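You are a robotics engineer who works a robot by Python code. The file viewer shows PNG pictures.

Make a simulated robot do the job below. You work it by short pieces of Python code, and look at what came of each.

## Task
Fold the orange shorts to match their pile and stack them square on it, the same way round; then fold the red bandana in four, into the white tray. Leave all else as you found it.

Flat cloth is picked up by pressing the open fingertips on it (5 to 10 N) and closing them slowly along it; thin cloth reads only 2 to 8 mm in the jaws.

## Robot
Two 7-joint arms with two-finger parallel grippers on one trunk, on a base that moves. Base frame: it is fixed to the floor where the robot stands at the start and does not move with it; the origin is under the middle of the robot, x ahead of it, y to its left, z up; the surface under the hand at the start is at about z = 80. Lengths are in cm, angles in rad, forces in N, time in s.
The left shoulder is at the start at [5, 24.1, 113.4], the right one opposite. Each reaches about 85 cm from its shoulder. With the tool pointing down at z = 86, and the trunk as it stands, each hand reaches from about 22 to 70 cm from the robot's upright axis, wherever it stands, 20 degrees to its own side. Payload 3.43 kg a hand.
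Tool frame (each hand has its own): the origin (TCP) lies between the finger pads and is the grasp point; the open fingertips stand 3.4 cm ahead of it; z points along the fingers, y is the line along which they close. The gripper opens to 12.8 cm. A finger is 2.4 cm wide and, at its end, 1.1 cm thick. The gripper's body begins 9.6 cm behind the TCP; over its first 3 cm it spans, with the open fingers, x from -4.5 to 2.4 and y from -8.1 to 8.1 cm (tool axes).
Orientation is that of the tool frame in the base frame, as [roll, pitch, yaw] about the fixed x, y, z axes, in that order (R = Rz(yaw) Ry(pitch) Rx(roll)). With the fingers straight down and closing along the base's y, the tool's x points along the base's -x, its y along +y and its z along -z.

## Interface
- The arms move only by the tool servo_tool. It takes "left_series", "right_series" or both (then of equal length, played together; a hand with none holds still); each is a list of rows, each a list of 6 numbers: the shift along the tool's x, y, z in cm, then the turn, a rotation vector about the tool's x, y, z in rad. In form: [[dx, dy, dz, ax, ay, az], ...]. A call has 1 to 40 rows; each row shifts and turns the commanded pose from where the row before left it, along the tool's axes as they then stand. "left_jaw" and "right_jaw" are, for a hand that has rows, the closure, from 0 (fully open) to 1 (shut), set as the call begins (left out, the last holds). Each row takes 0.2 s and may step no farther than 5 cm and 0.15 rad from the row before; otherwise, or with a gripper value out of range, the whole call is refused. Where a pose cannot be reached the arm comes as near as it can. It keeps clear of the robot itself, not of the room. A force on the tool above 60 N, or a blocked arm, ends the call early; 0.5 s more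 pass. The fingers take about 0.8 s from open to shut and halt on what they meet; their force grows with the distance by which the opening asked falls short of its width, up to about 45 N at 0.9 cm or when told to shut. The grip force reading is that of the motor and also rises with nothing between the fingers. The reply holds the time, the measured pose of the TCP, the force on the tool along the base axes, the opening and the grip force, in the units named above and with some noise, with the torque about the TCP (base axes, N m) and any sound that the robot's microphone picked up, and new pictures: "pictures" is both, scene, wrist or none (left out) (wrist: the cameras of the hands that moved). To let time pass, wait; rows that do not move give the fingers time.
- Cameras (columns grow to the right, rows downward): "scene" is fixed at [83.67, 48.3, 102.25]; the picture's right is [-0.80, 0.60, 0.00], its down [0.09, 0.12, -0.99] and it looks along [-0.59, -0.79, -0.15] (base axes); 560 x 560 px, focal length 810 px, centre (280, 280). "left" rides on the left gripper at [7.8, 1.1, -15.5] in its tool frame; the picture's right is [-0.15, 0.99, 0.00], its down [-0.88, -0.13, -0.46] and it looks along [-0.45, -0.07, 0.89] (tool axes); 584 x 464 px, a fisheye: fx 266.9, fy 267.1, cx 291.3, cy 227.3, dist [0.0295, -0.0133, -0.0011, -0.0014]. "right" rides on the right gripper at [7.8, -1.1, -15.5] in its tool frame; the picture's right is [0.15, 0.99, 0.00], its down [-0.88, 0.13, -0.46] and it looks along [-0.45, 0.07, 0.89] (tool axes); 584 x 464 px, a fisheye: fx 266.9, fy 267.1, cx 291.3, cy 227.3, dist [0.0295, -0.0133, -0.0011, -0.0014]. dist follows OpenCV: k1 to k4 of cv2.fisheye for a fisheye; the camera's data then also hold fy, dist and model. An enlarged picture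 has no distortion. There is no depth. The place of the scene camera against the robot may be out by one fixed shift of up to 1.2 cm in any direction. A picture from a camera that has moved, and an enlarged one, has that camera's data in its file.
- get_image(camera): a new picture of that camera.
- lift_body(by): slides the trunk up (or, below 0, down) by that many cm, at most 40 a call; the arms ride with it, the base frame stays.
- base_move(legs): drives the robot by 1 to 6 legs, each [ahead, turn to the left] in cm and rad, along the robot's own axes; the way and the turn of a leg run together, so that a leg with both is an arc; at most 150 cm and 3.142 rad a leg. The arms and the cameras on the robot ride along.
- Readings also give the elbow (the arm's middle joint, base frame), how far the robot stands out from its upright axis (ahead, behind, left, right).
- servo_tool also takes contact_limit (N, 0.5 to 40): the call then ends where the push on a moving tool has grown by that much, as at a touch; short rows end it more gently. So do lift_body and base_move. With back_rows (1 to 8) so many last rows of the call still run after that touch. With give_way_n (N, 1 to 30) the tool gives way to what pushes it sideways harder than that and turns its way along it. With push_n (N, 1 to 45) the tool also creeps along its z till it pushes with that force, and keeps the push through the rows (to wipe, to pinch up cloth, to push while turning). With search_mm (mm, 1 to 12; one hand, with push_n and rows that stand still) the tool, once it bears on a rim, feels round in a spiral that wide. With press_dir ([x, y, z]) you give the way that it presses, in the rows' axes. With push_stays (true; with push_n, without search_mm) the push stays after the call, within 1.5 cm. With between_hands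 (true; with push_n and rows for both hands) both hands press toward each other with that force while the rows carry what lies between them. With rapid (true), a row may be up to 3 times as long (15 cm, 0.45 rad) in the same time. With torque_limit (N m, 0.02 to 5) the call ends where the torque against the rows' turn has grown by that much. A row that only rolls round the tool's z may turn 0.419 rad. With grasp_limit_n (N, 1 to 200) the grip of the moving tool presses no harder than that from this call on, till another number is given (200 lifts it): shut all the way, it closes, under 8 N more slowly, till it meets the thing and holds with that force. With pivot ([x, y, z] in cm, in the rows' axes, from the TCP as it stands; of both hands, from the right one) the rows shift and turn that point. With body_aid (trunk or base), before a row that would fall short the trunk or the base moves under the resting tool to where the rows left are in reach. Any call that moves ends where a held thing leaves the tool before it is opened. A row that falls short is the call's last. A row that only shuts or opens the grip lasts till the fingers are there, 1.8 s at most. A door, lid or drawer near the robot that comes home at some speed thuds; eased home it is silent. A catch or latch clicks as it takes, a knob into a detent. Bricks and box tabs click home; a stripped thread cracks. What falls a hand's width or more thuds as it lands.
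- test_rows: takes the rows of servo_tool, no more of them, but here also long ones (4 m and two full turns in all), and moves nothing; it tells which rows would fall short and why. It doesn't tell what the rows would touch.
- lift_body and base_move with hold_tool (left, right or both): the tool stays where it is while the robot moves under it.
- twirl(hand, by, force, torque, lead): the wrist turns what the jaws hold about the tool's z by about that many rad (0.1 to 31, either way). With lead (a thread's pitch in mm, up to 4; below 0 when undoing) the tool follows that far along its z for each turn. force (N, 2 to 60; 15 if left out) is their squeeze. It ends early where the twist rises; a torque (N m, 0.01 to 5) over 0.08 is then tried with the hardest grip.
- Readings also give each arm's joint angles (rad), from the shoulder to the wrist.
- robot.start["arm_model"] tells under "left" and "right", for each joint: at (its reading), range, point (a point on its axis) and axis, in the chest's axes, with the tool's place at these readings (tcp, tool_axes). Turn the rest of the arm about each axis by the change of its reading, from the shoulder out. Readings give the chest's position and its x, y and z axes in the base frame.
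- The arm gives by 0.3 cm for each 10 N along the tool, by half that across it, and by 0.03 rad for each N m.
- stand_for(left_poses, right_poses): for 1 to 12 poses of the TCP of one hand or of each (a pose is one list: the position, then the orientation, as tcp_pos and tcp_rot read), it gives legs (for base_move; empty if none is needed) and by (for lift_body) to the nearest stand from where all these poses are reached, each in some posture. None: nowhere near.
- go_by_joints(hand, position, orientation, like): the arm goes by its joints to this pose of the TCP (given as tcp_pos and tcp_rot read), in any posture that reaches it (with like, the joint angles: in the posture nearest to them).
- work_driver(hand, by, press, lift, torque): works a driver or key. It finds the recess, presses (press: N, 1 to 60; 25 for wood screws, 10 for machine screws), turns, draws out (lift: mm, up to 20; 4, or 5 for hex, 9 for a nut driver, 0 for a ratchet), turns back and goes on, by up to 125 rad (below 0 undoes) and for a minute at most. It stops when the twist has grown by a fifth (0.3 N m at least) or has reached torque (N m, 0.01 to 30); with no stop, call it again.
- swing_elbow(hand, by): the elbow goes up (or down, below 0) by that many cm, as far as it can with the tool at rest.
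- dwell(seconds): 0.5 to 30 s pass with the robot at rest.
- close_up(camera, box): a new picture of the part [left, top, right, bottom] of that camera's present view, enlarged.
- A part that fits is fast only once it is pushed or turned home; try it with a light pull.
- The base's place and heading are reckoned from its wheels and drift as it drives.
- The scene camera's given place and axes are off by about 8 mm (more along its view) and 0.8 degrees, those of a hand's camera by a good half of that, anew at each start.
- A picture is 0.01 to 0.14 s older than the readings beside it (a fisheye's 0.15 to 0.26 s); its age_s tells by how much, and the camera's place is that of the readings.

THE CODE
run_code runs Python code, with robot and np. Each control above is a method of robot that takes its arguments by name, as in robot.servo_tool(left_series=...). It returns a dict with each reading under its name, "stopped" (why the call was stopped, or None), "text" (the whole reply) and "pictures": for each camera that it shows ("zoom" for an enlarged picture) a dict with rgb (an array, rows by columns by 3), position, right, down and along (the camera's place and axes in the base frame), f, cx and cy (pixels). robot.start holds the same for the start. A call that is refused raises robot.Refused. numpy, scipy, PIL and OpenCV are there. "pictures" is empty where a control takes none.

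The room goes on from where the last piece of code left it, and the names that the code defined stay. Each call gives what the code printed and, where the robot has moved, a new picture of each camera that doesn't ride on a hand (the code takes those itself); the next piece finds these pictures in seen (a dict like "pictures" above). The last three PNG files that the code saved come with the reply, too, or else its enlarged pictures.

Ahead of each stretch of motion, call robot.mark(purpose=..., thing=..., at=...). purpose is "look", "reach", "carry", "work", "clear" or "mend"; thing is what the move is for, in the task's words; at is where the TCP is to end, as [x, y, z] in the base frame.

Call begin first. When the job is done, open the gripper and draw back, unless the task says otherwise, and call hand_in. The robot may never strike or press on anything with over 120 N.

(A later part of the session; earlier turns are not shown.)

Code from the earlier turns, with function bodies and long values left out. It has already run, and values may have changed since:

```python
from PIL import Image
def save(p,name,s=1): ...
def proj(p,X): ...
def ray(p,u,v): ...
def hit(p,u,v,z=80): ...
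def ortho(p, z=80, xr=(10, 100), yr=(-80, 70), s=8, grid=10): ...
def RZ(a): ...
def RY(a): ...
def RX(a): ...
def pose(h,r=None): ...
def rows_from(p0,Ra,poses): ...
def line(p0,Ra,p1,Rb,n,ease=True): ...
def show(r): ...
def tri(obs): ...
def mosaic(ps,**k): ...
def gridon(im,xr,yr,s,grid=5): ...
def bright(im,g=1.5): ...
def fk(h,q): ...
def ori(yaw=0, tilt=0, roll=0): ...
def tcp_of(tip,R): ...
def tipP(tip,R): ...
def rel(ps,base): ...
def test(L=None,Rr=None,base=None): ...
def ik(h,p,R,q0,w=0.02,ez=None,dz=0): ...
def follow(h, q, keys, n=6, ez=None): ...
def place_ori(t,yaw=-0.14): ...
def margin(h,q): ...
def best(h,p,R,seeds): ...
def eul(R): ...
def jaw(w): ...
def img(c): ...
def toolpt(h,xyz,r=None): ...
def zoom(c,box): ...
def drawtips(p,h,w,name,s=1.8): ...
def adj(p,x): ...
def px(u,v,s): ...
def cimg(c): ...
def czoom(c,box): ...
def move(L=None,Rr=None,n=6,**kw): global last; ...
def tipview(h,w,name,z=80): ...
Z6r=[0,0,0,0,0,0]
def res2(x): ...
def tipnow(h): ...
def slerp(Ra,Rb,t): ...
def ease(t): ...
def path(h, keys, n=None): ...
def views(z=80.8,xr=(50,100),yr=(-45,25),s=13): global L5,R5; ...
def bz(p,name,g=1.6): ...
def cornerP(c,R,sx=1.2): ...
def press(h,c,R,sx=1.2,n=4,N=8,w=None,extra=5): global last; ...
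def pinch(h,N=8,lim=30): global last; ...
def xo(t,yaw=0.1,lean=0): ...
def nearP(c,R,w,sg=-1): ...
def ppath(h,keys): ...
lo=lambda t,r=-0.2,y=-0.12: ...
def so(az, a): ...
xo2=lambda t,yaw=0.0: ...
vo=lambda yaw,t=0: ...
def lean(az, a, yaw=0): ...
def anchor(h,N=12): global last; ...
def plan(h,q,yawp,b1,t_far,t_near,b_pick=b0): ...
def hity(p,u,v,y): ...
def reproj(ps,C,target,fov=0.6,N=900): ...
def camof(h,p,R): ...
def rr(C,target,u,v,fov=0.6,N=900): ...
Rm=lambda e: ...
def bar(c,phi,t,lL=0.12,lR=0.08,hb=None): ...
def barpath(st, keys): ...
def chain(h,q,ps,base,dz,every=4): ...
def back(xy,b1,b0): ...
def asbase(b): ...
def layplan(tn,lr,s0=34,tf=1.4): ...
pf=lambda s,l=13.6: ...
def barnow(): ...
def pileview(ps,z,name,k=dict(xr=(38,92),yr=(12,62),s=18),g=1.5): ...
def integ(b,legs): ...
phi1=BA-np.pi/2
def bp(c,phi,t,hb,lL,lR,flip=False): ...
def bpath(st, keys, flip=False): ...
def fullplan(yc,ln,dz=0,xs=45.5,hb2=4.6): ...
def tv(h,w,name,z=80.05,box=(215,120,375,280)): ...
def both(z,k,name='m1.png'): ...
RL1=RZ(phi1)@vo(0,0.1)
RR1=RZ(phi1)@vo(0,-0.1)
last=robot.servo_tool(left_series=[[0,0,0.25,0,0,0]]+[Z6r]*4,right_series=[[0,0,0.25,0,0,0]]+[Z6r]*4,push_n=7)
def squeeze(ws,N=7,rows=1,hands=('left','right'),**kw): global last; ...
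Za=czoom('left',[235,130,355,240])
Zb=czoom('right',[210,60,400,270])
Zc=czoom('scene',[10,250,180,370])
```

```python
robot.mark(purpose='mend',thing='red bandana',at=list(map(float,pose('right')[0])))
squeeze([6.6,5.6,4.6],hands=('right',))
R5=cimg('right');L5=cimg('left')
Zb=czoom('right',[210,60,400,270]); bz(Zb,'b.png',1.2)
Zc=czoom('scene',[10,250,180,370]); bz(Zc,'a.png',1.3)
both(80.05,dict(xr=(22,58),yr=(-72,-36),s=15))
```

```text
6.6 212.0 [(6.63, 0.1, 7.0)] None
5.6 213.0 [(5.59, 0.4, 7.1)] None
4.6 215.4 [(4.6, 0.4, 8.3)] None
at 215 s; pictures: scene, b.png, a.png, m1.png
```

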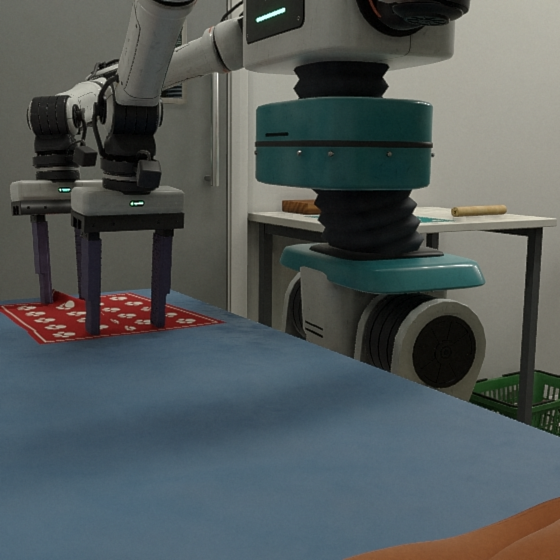

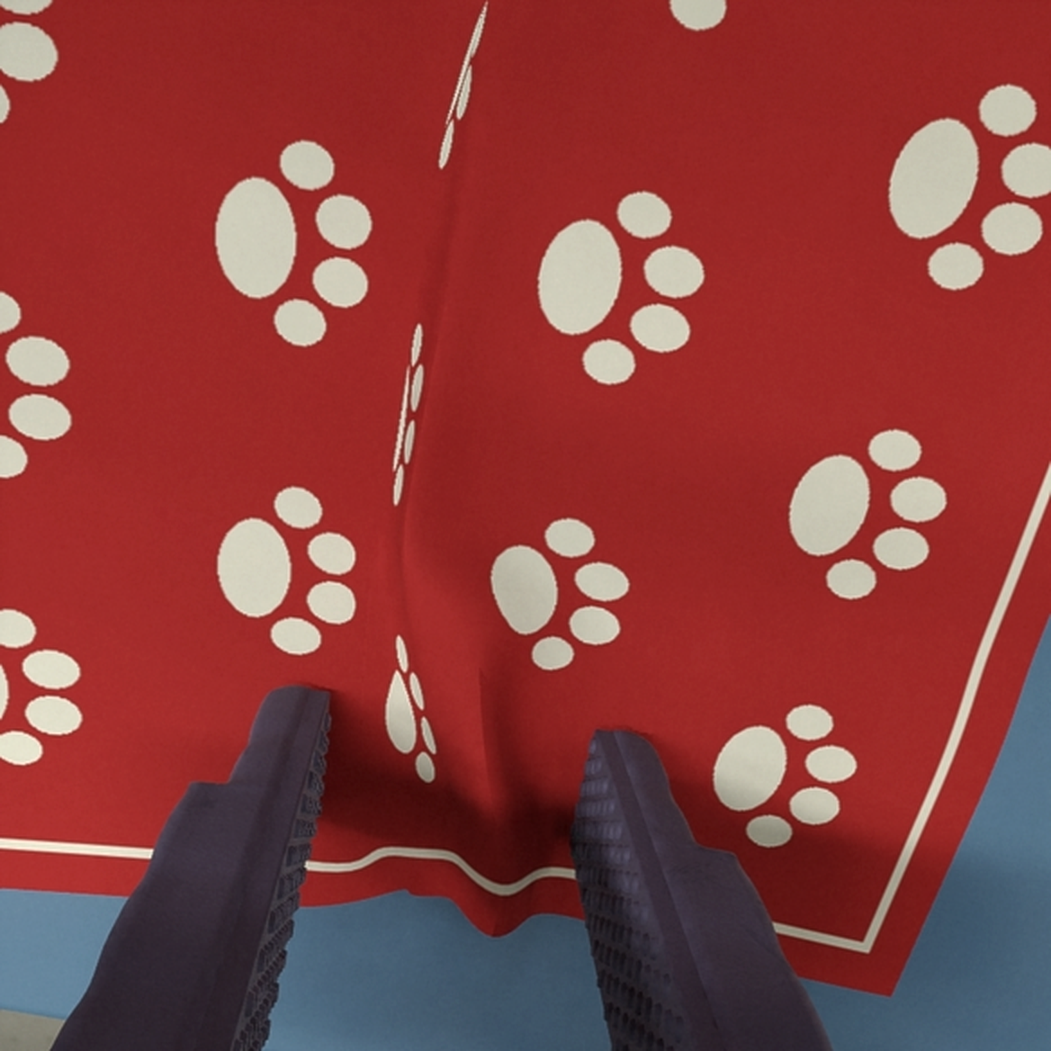

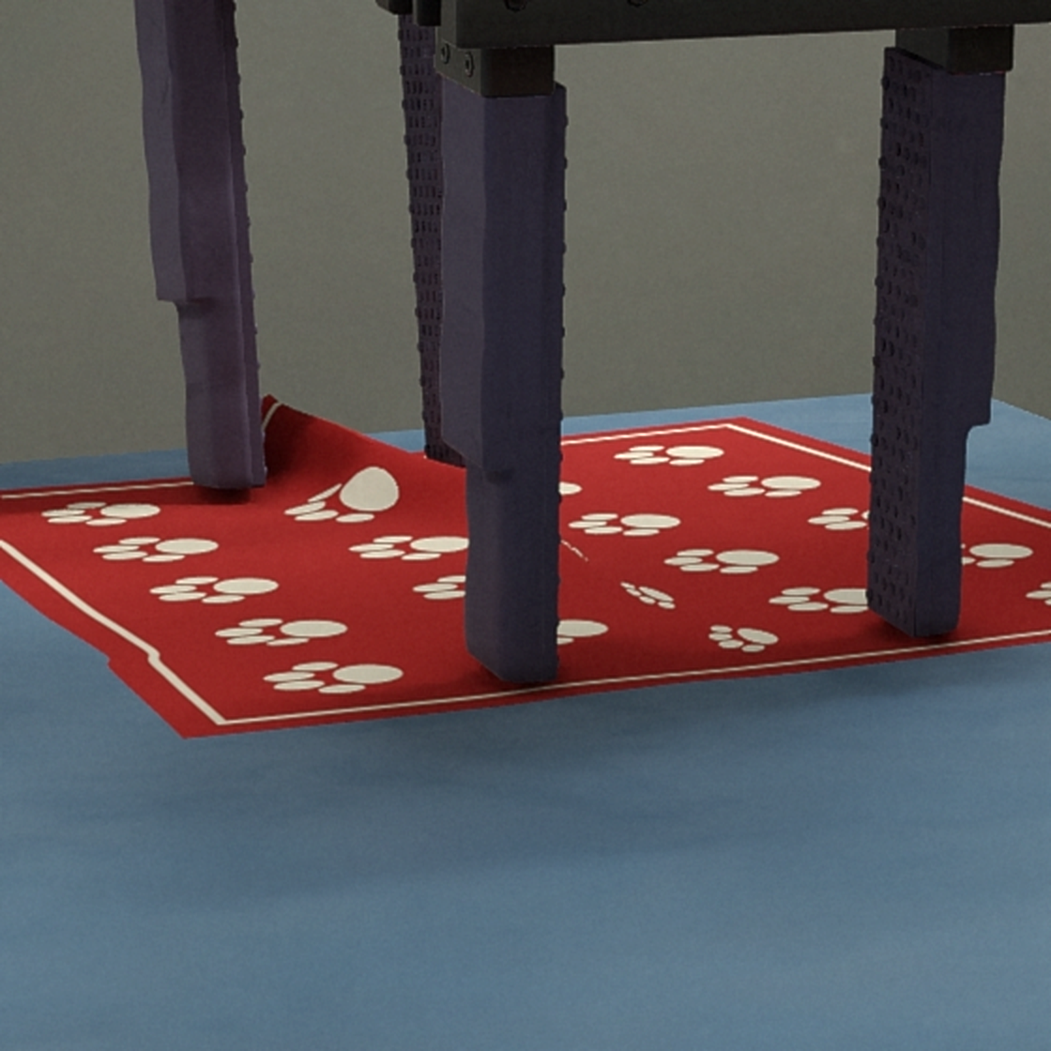

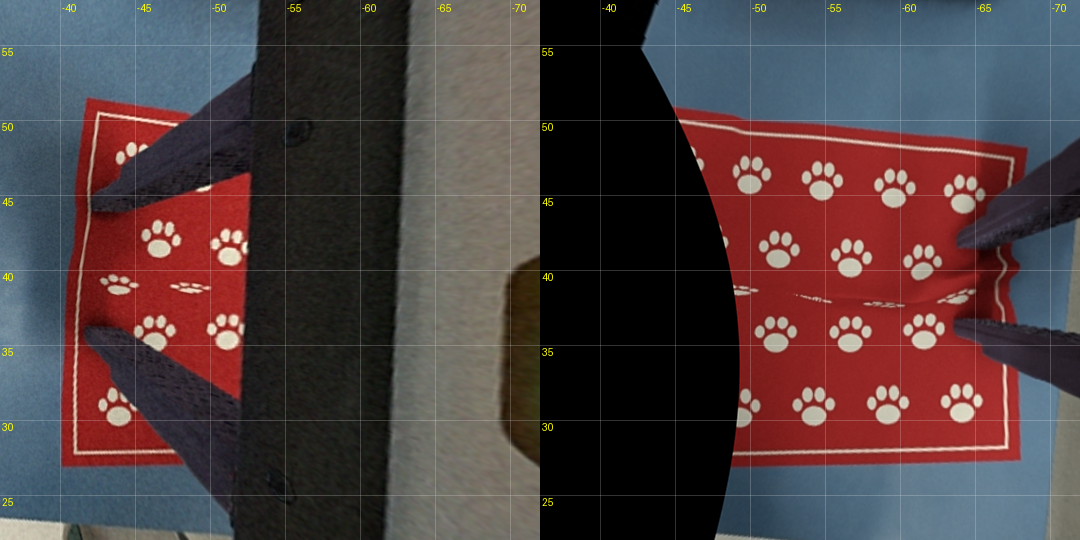

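```python
robot.mark(purpose='mend',thing='red bandana',at=[37.9,-64.9,83.5])
a0,b0_=tipnow('left'),tipnow('right')
move(path('left',[(a0+[0,0,0.9],RL1,2),(a0+[-0.95,0,0.9],RL1,2)]),path('right',[(b0_+[0,0,0.9],RR1,2),(b0_+[-1.1,0,0.9],RR1,2)]))
R5=cimg('right');L5=cimg('left')
Za=czoom('left',[130,100,450,330]);Zb=czoom('right',[130,100,450,330])
k=dict(xr=(23,55),yr=(-52,-37),s=32); a=gridon(bright(mosaic([L5,Za],z=80.05,**k),1.4),**k)
k=dict(xr=(23,55),yr=(-71,-55),s=32); b=gridon(bright(mosaic([R5,Zb],z=80.05,**k),1.2),**k)
im=Image.new('RGB',(a.width+b.width,a.height));im.paste(a,(0,0));im.paste(b,(a.width,0));im.save('m1.png')
Zc=czoom('scene',[10,250,180,370]); bz(Zc,'a.png',1.3)
print(tipnow('left'),tipnow('right'))
```

```text
t 216.7 stopped None
left [39.11, -42.63, 84.23] [-3.138, 0.105, 1.522] F [1.5, 1.0, 0.2] w 7.54 g 0.1 el [43.7, -15.9, 124.9]
right [37.98, -65.23, 84.15] [-3.142, -0.103, 1.524] F [1.2, 0.0, 0.8] w 4.6 g 0.1 el [18.8, -90.2, 113.2]
chest [2.57, -41.22, 122.48] base [2.6, -41.41, -0.228]
[ 39.08041826 -42.98532211  80.84874711] [ 37.9977366  -64.8808664   80.76801964]
at 217 s; pictures: scene, m1.png, a.png
```

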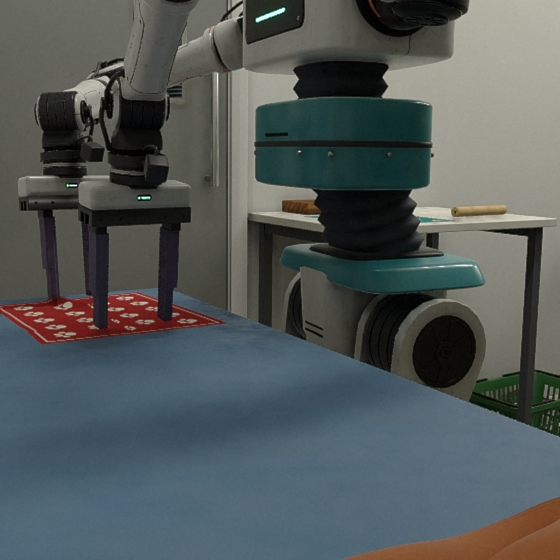

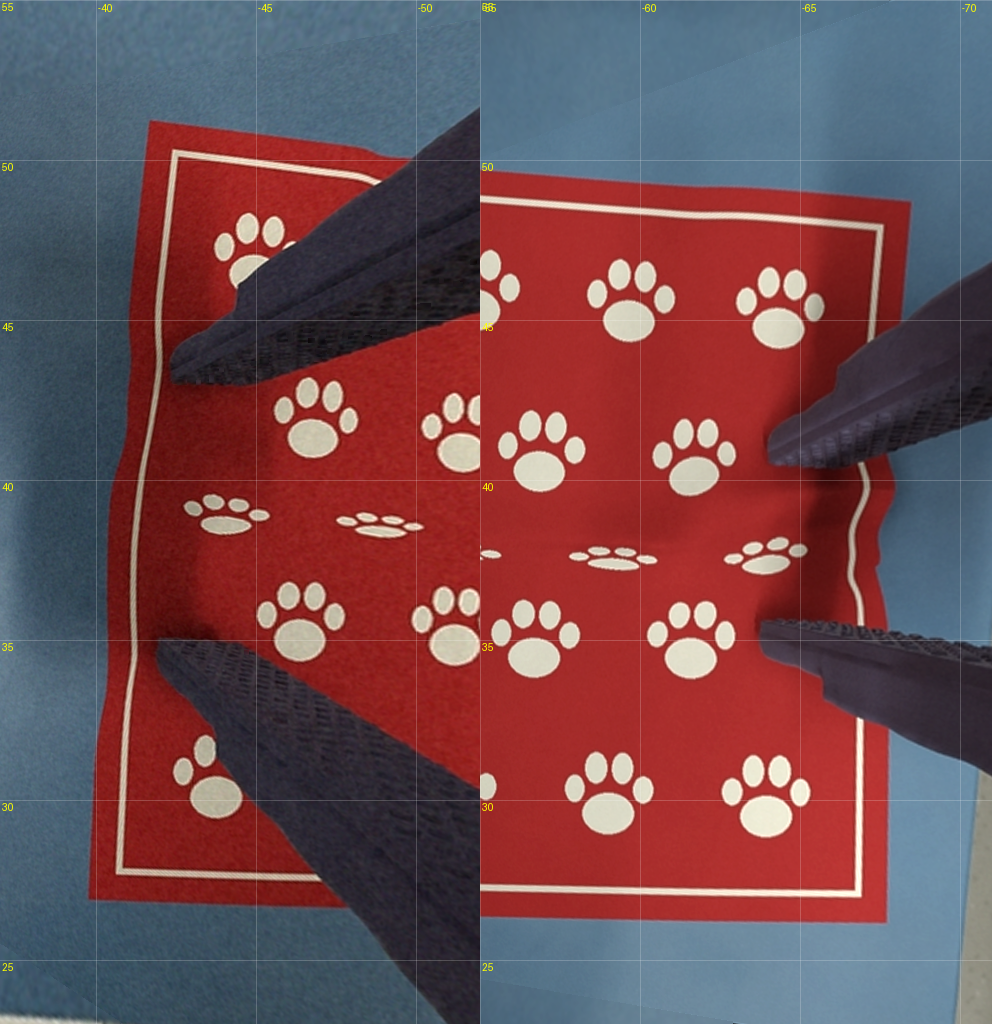

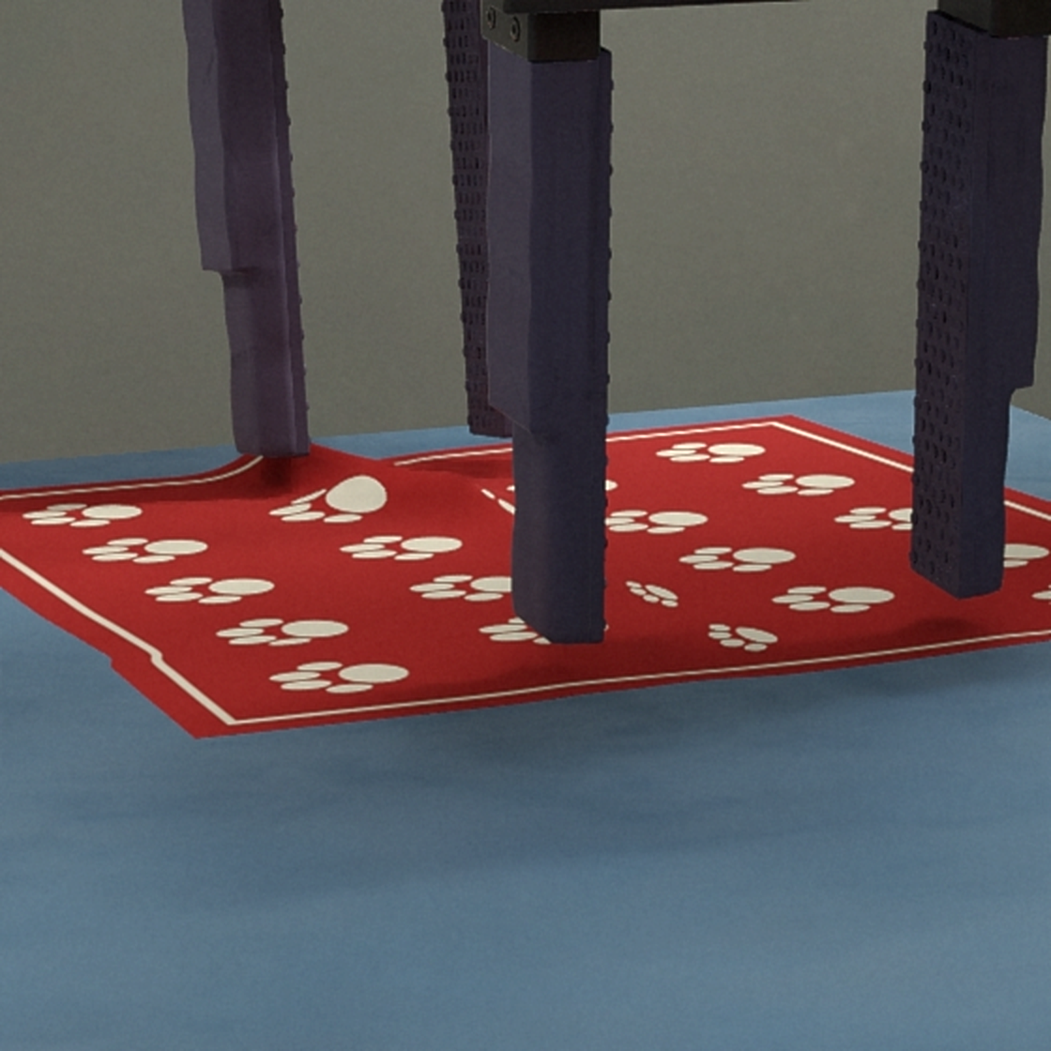

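```python
robot.mark(purpose='mend',thing='red bandana',at=[37.55,-64.9,83.5])
move(None,path('right',[((37.55,-64.9,81.0),RR1,2),((37.55,-64.9,80.6),RR1,1)]),right_jaw=jaw(6.4))
last=robot.servo_tool(right_series=[[0,0,0.2,0,0,0]]+[Z6r]*4,push_n=7); print(tipnow('right'),last['right_ft_force'])
squeeze([5.0,3.6,2.2],hands=('right',))
R5=cimg('right');L5=cimg('left')
Zb=czoom('right',[210,60,400,270]); bz(Zb,'b.png',1.2)
Zc=czoom('scene',[10,250,180,370]); bz(Zc,'a.png',1.3)
both(80.05,dict(xr=(22,58),yr=(-72,-36),s=15))
```

```text
t 217.6 stopped None
left [39.15, -42.63, 84.24] [-3.138, 0.105, 1.522] F [1.6, 1.1, 0.2] w 7.54 g 0.0 el [43.7, -15.9, 124.9]
right [37.56, -65.27, 84.04] [-3.142, -0.103, 1.524] F [3.3, 0.7, 1.1] w 6.4 g 0.0 el [18.5, -90.41, 113.1]
chest [2.56, -41.23, 122.48] base [2.6, -41.41, -0.228]
[ 37.54062758 -64.83730596  80.15733125] [-0.6, -0.6, 5.9]
5.0 220.3 [(4.94, 0.2, 6.3)] None
3.6 221.5 [(3.45, 0.0, 8.4)] None
2.2 222.7 [(1.96, 0.7, 5.3)] None
at 223 s; pictures: scene, b.png, a.png, m1.png
```

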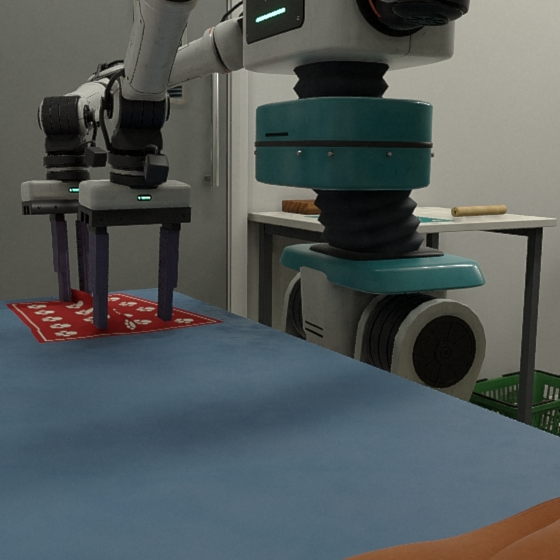

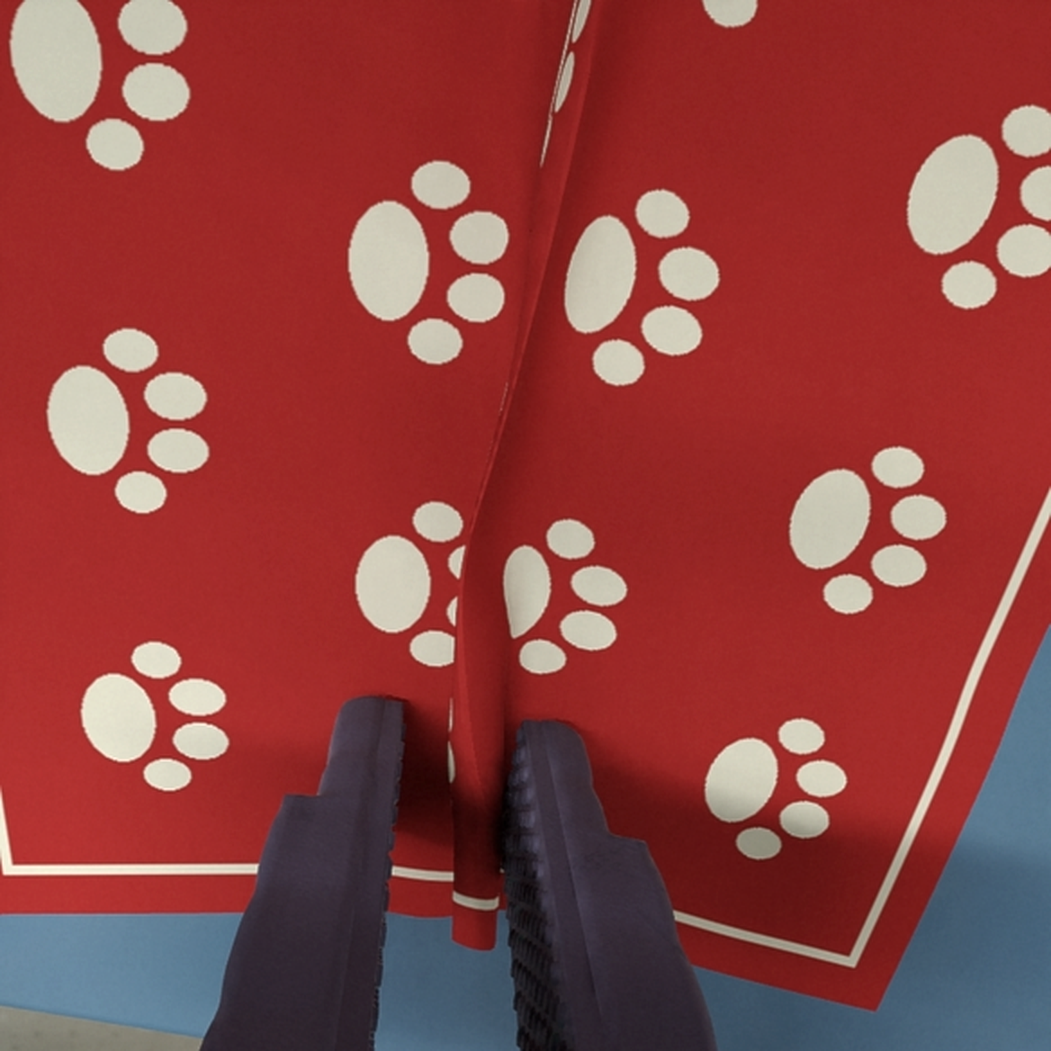

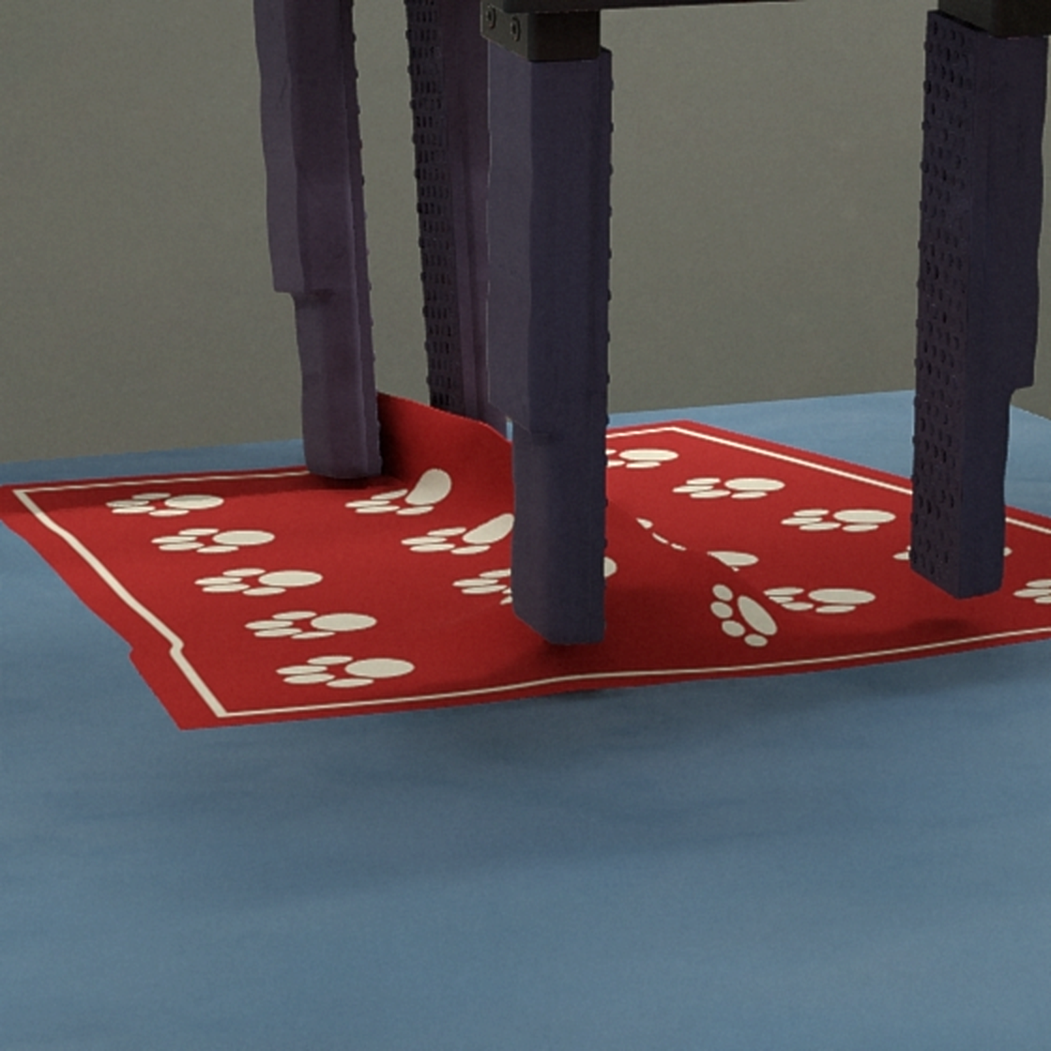

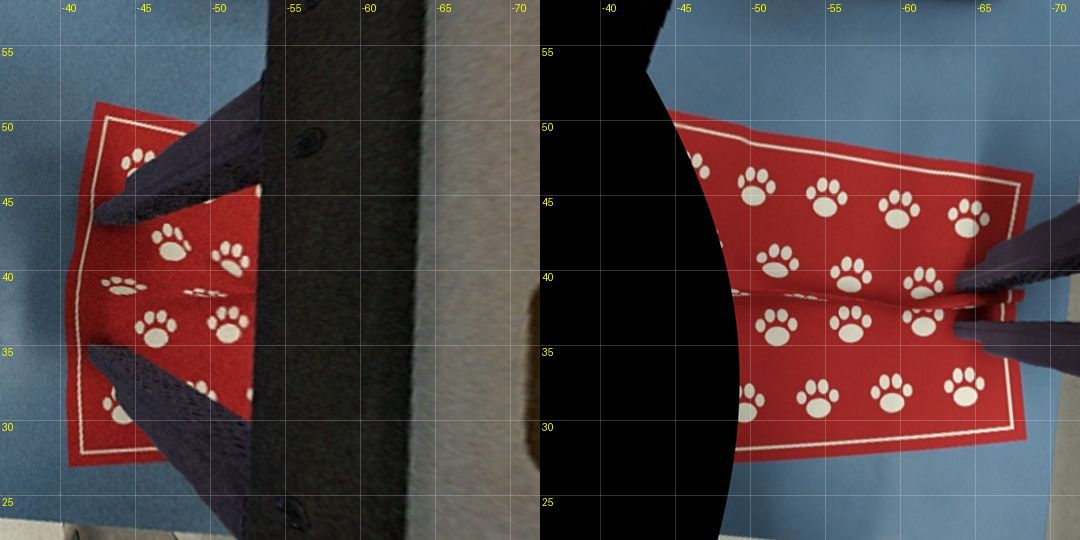

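```python
robot.mark(purpose='mend',thing='red bandana',at=[39.05,-43.2,83.5])
move(path('left',[((39.05,-43.25,80.6),RL1,1)]))
last=robot.servo_tool(left_series=[[0,0,0.2,0,0,0]]+[Z6r]*4,push_n=7); print(tipnow('left'),last['left_ft_force'])
squeeze([6.2,4.8,3.4],hands=('left',))
R5=cimg('right');L5=cimg('left')
Za=czoom('left',[190,110,400,300]); bz(Za,'b.png',1.5)
Zc=czoom('scene',[10,250,180,370]); bz(Zc,'a.png',1.3)
both(80.05,dict(xr=(22,58),yr=(-72,-36),s=15))
```

```text
t 223.6 stopped None
left [39.07, -42.91, 83.98] [3.14, 0.098, 1.531] F [0.5, 1.4, 0.8] w 7.54 g 0.0 el [43.8, -16.4, 124.7]
right [37.6, -65.14, 83.54] [-3.14, -0.103, 1.522] F [-0.5, 0.6, 4.9] w 2.26 g 0.0 el [18.6, -90.2, 112.8]
chest [2.54, -41.2, 122.48] base [2.6, -41.41, -0.228]
[ 39.14217532 -43.30261854  80.16631803] [0.5, 1.5, 5.9]
6.2 225.9 [(6.08, 0.3, 6.0)] None
4.8 226.9 [(4.6, 0.8, 8.4)] None
3.4 227.7 [(3.4, 0.9, 5.7)] None
at 228 s; pictures: scene, b.png, a.png, m1.png
```

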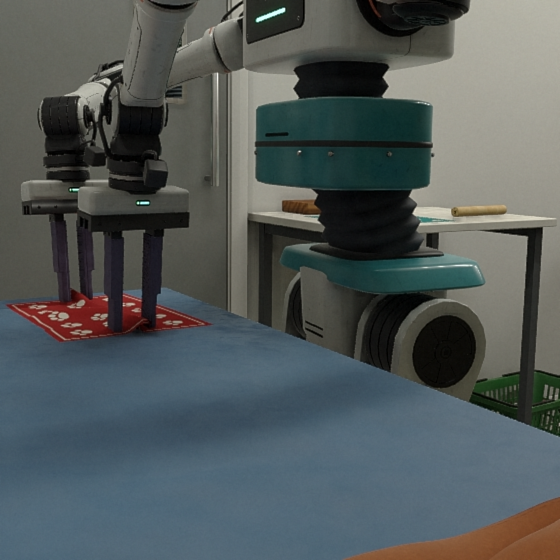

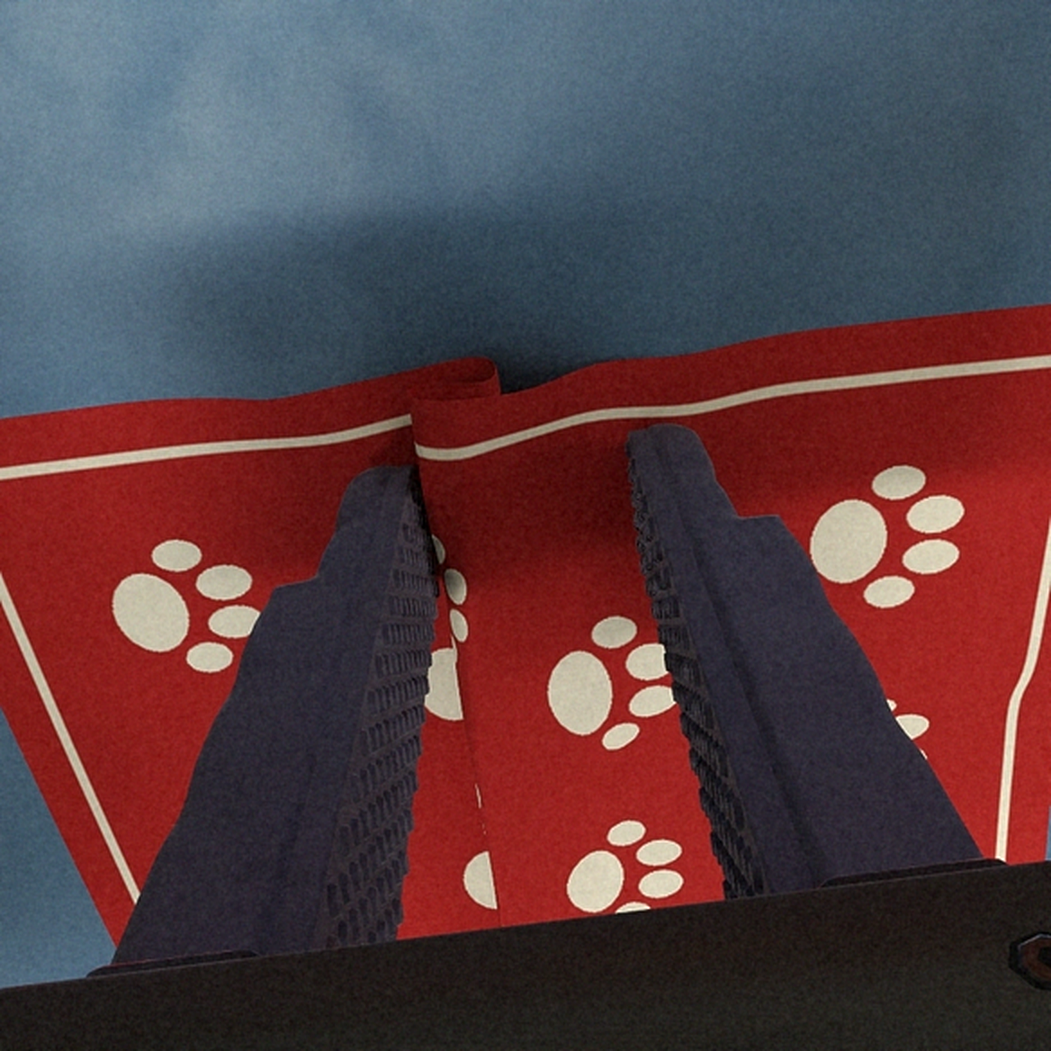

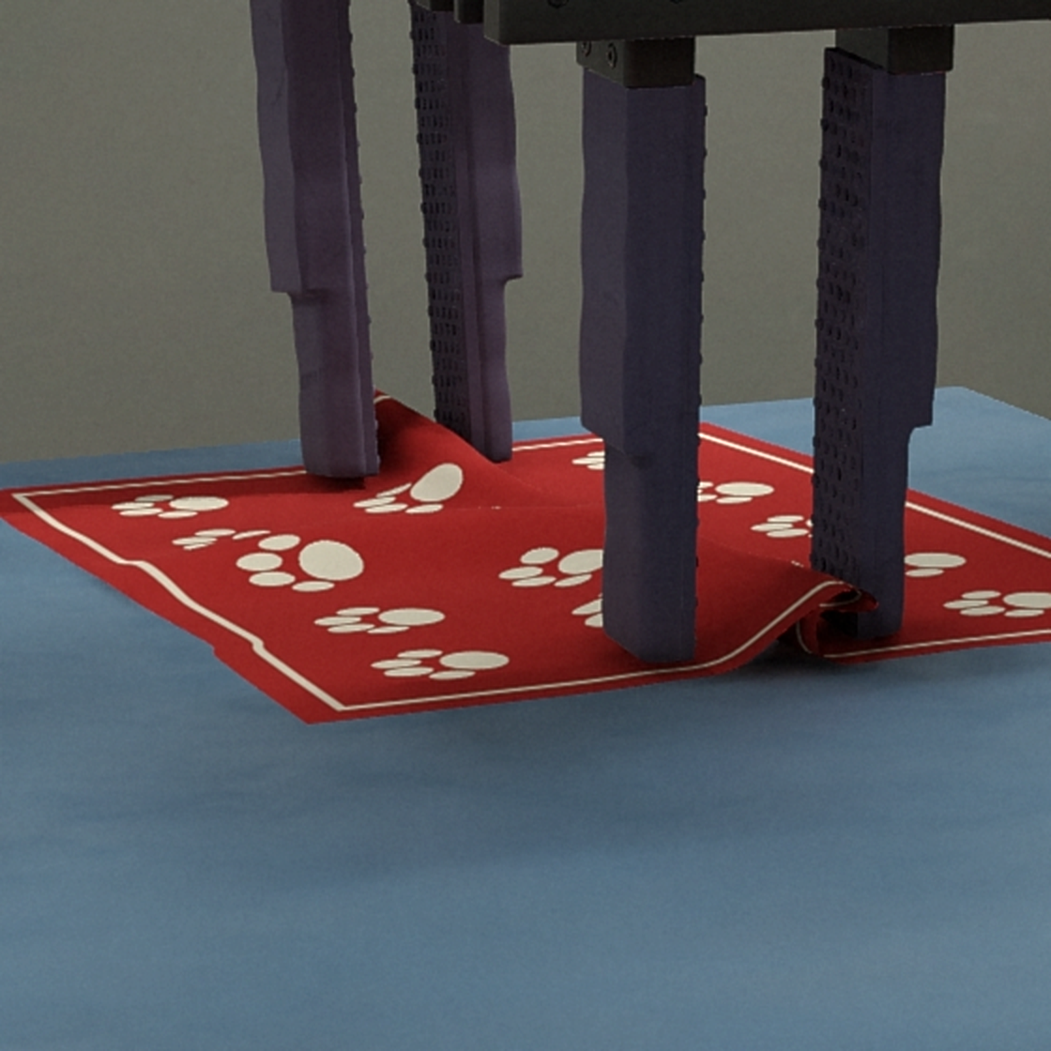

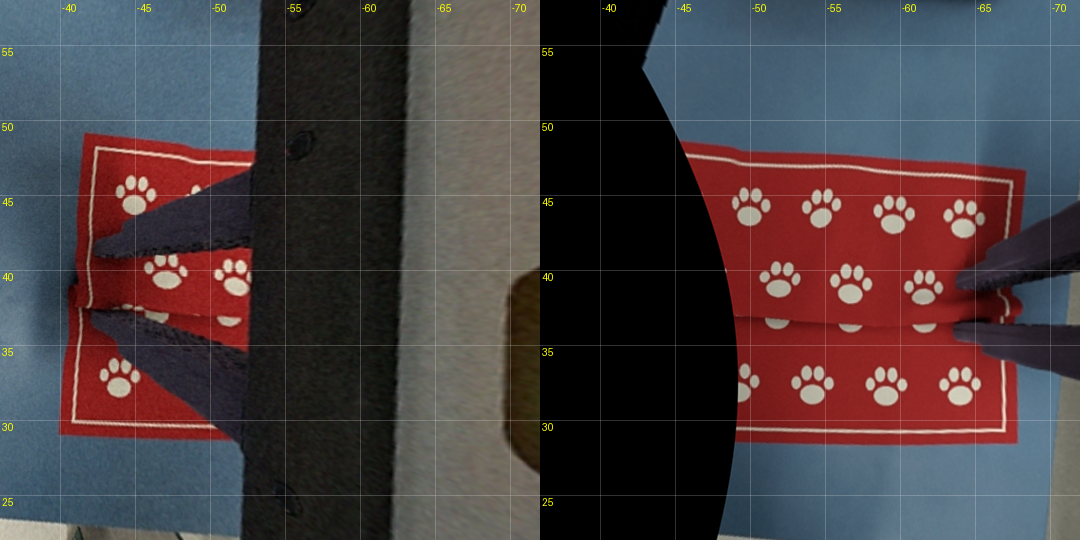

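```python
robot.mark(purpose='work',thing='red bandana',at=list(map(float,pose('right')[0])))
squeeze([1.9],hands=('left','right'))
last=robot.servo_tool(left_series=[Z6r]*4,right_series=[Z6r]*4,left_jaw=1,right_jaw=1,push_n=7,grasp_limit_n=30); show(last)
a0,b0_=tipnow('left'),tipnow('right'); print(a0,b0_)
robot.mark(purpose='carry',thing='red bandana',at=[37.6,-64.9,88.5])
move(path('left',[(a0+[0,0,5],RL1,6)]),path('right',[(b0_+[0,0,5],RR1,6)]))
R5=cimg('right');L5=cimg('left')
Za=czoom('left',[190,110,400,300]); bz(Za,'b.png',1.5)
Zc=czoom('scene',[10,230,200,370]); bz(Zc,'a.png',1.3)
Zb=czoom('right',[170,0,420,260]); bz(Zb,'c.png',1.2)
```

```text
1.9 232.9 [(1.93, 0.2, 5.9), (1.86, 0.3, 7.1)] None
t 235.0 stopped None
left [39.09, -43.03, 83.54] [3.138, 0.098, 1.532] F [0.0, 1.6, 8.0] w 0.2 g 27.4 el [43.8, -16.5, 124.2]
right [37.61, -65.15, 83.54] [-3.14, -0.101, 1.52] F [-0.8, 0.2, 6.3] w 0.2 g 26.9 el [18.7, -90.2, 112.8]
chest [2.48, -41.19, 122.49] base [2.6, -41.41, -0.228]
[ 39.08930287 -43.36288822  80.15633557] [ 37.62199827 -64.80735121  80.15733125]
t 236.7 stopped None
left [39.11, -42.95, 88.3] [3.14, 0.1, 1.524] F [-0.3, 0.4, -1.4] w 0.2 g 27.6 el [43.4, -15.0, 127.0]
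right [37.58, -65.17, 88.24] [-3.138, -0.101, 1.529] F [-0.3, 1.4, 1.0] w 0.2 g 26.8 el [18.7, -90.8, 114.7]
chest [2.56, -41.23, 122.48] base [2.6, -41.41, -0.228]
at 237 s; pictures: scene, b.png, a.png, c.png
```

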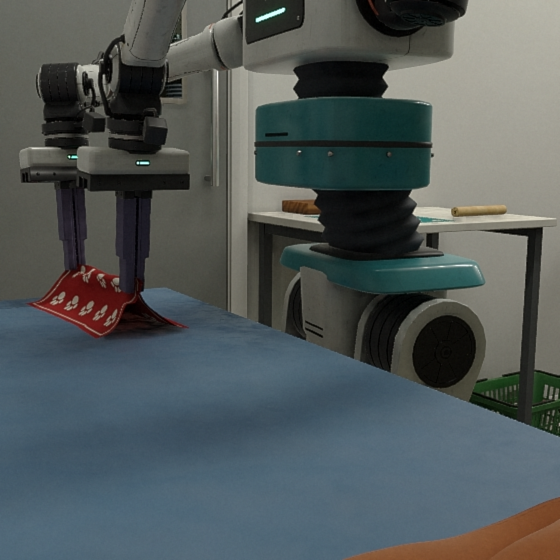

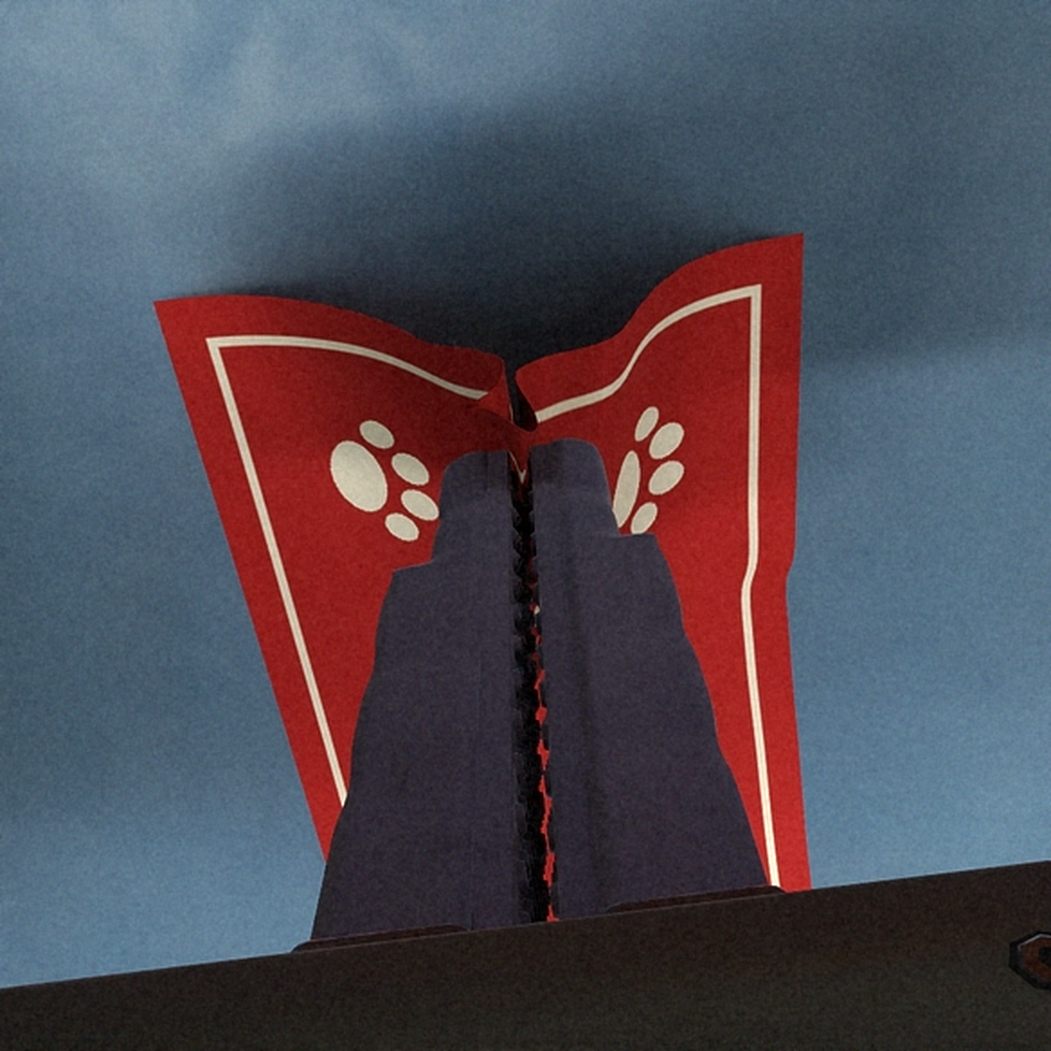

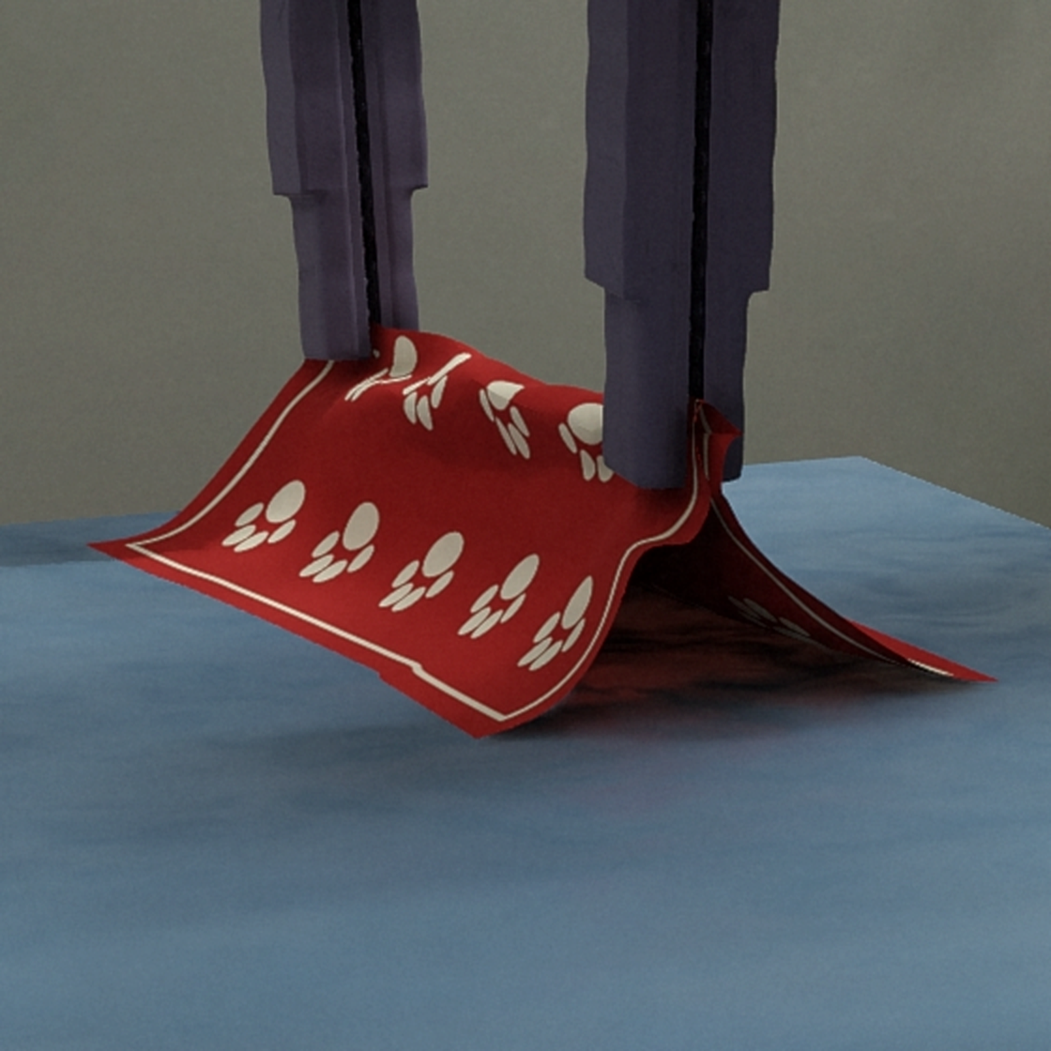

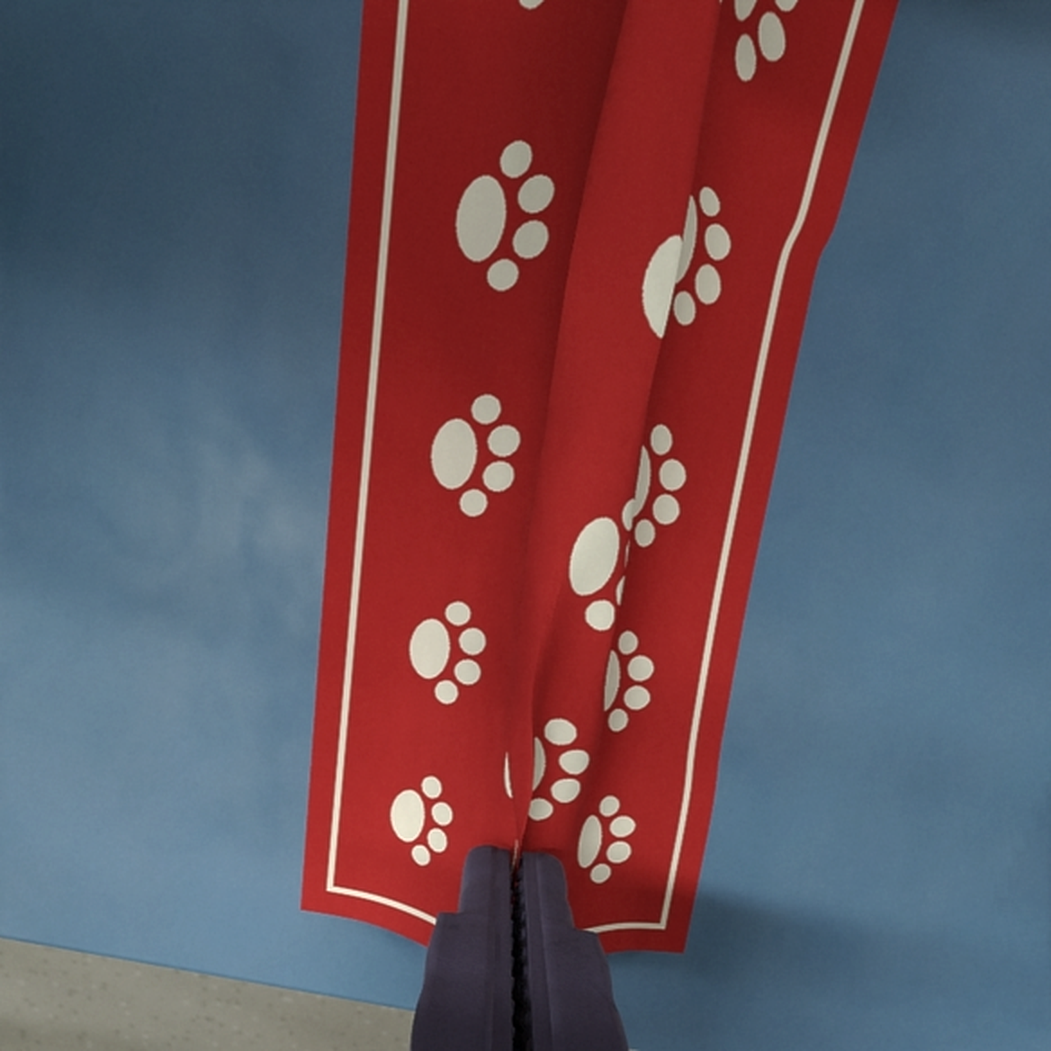

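```python
Zc=czoom('scene',[95,255,175,335]); 
im=Image.fromarray((255*(Zc['rgb']/255.)**0.5).astype(np.uint8)).resize((1051,1051),Image.LANCZOS); im.save('a.png')
Za=czoom('left',[265,160,325,220]); Image.fromarray((255*(Za['rgb']/255.)**0.55).astype(np.uint8)).resize((1051,1051),Image.LANCZOS).save('b.png')
Zb=czoom('right',[260,90,360,215]); bz(Zb,'c.png',1.3)
```

```text
at 237 s; pictures: a.png, b.png, c.png
```

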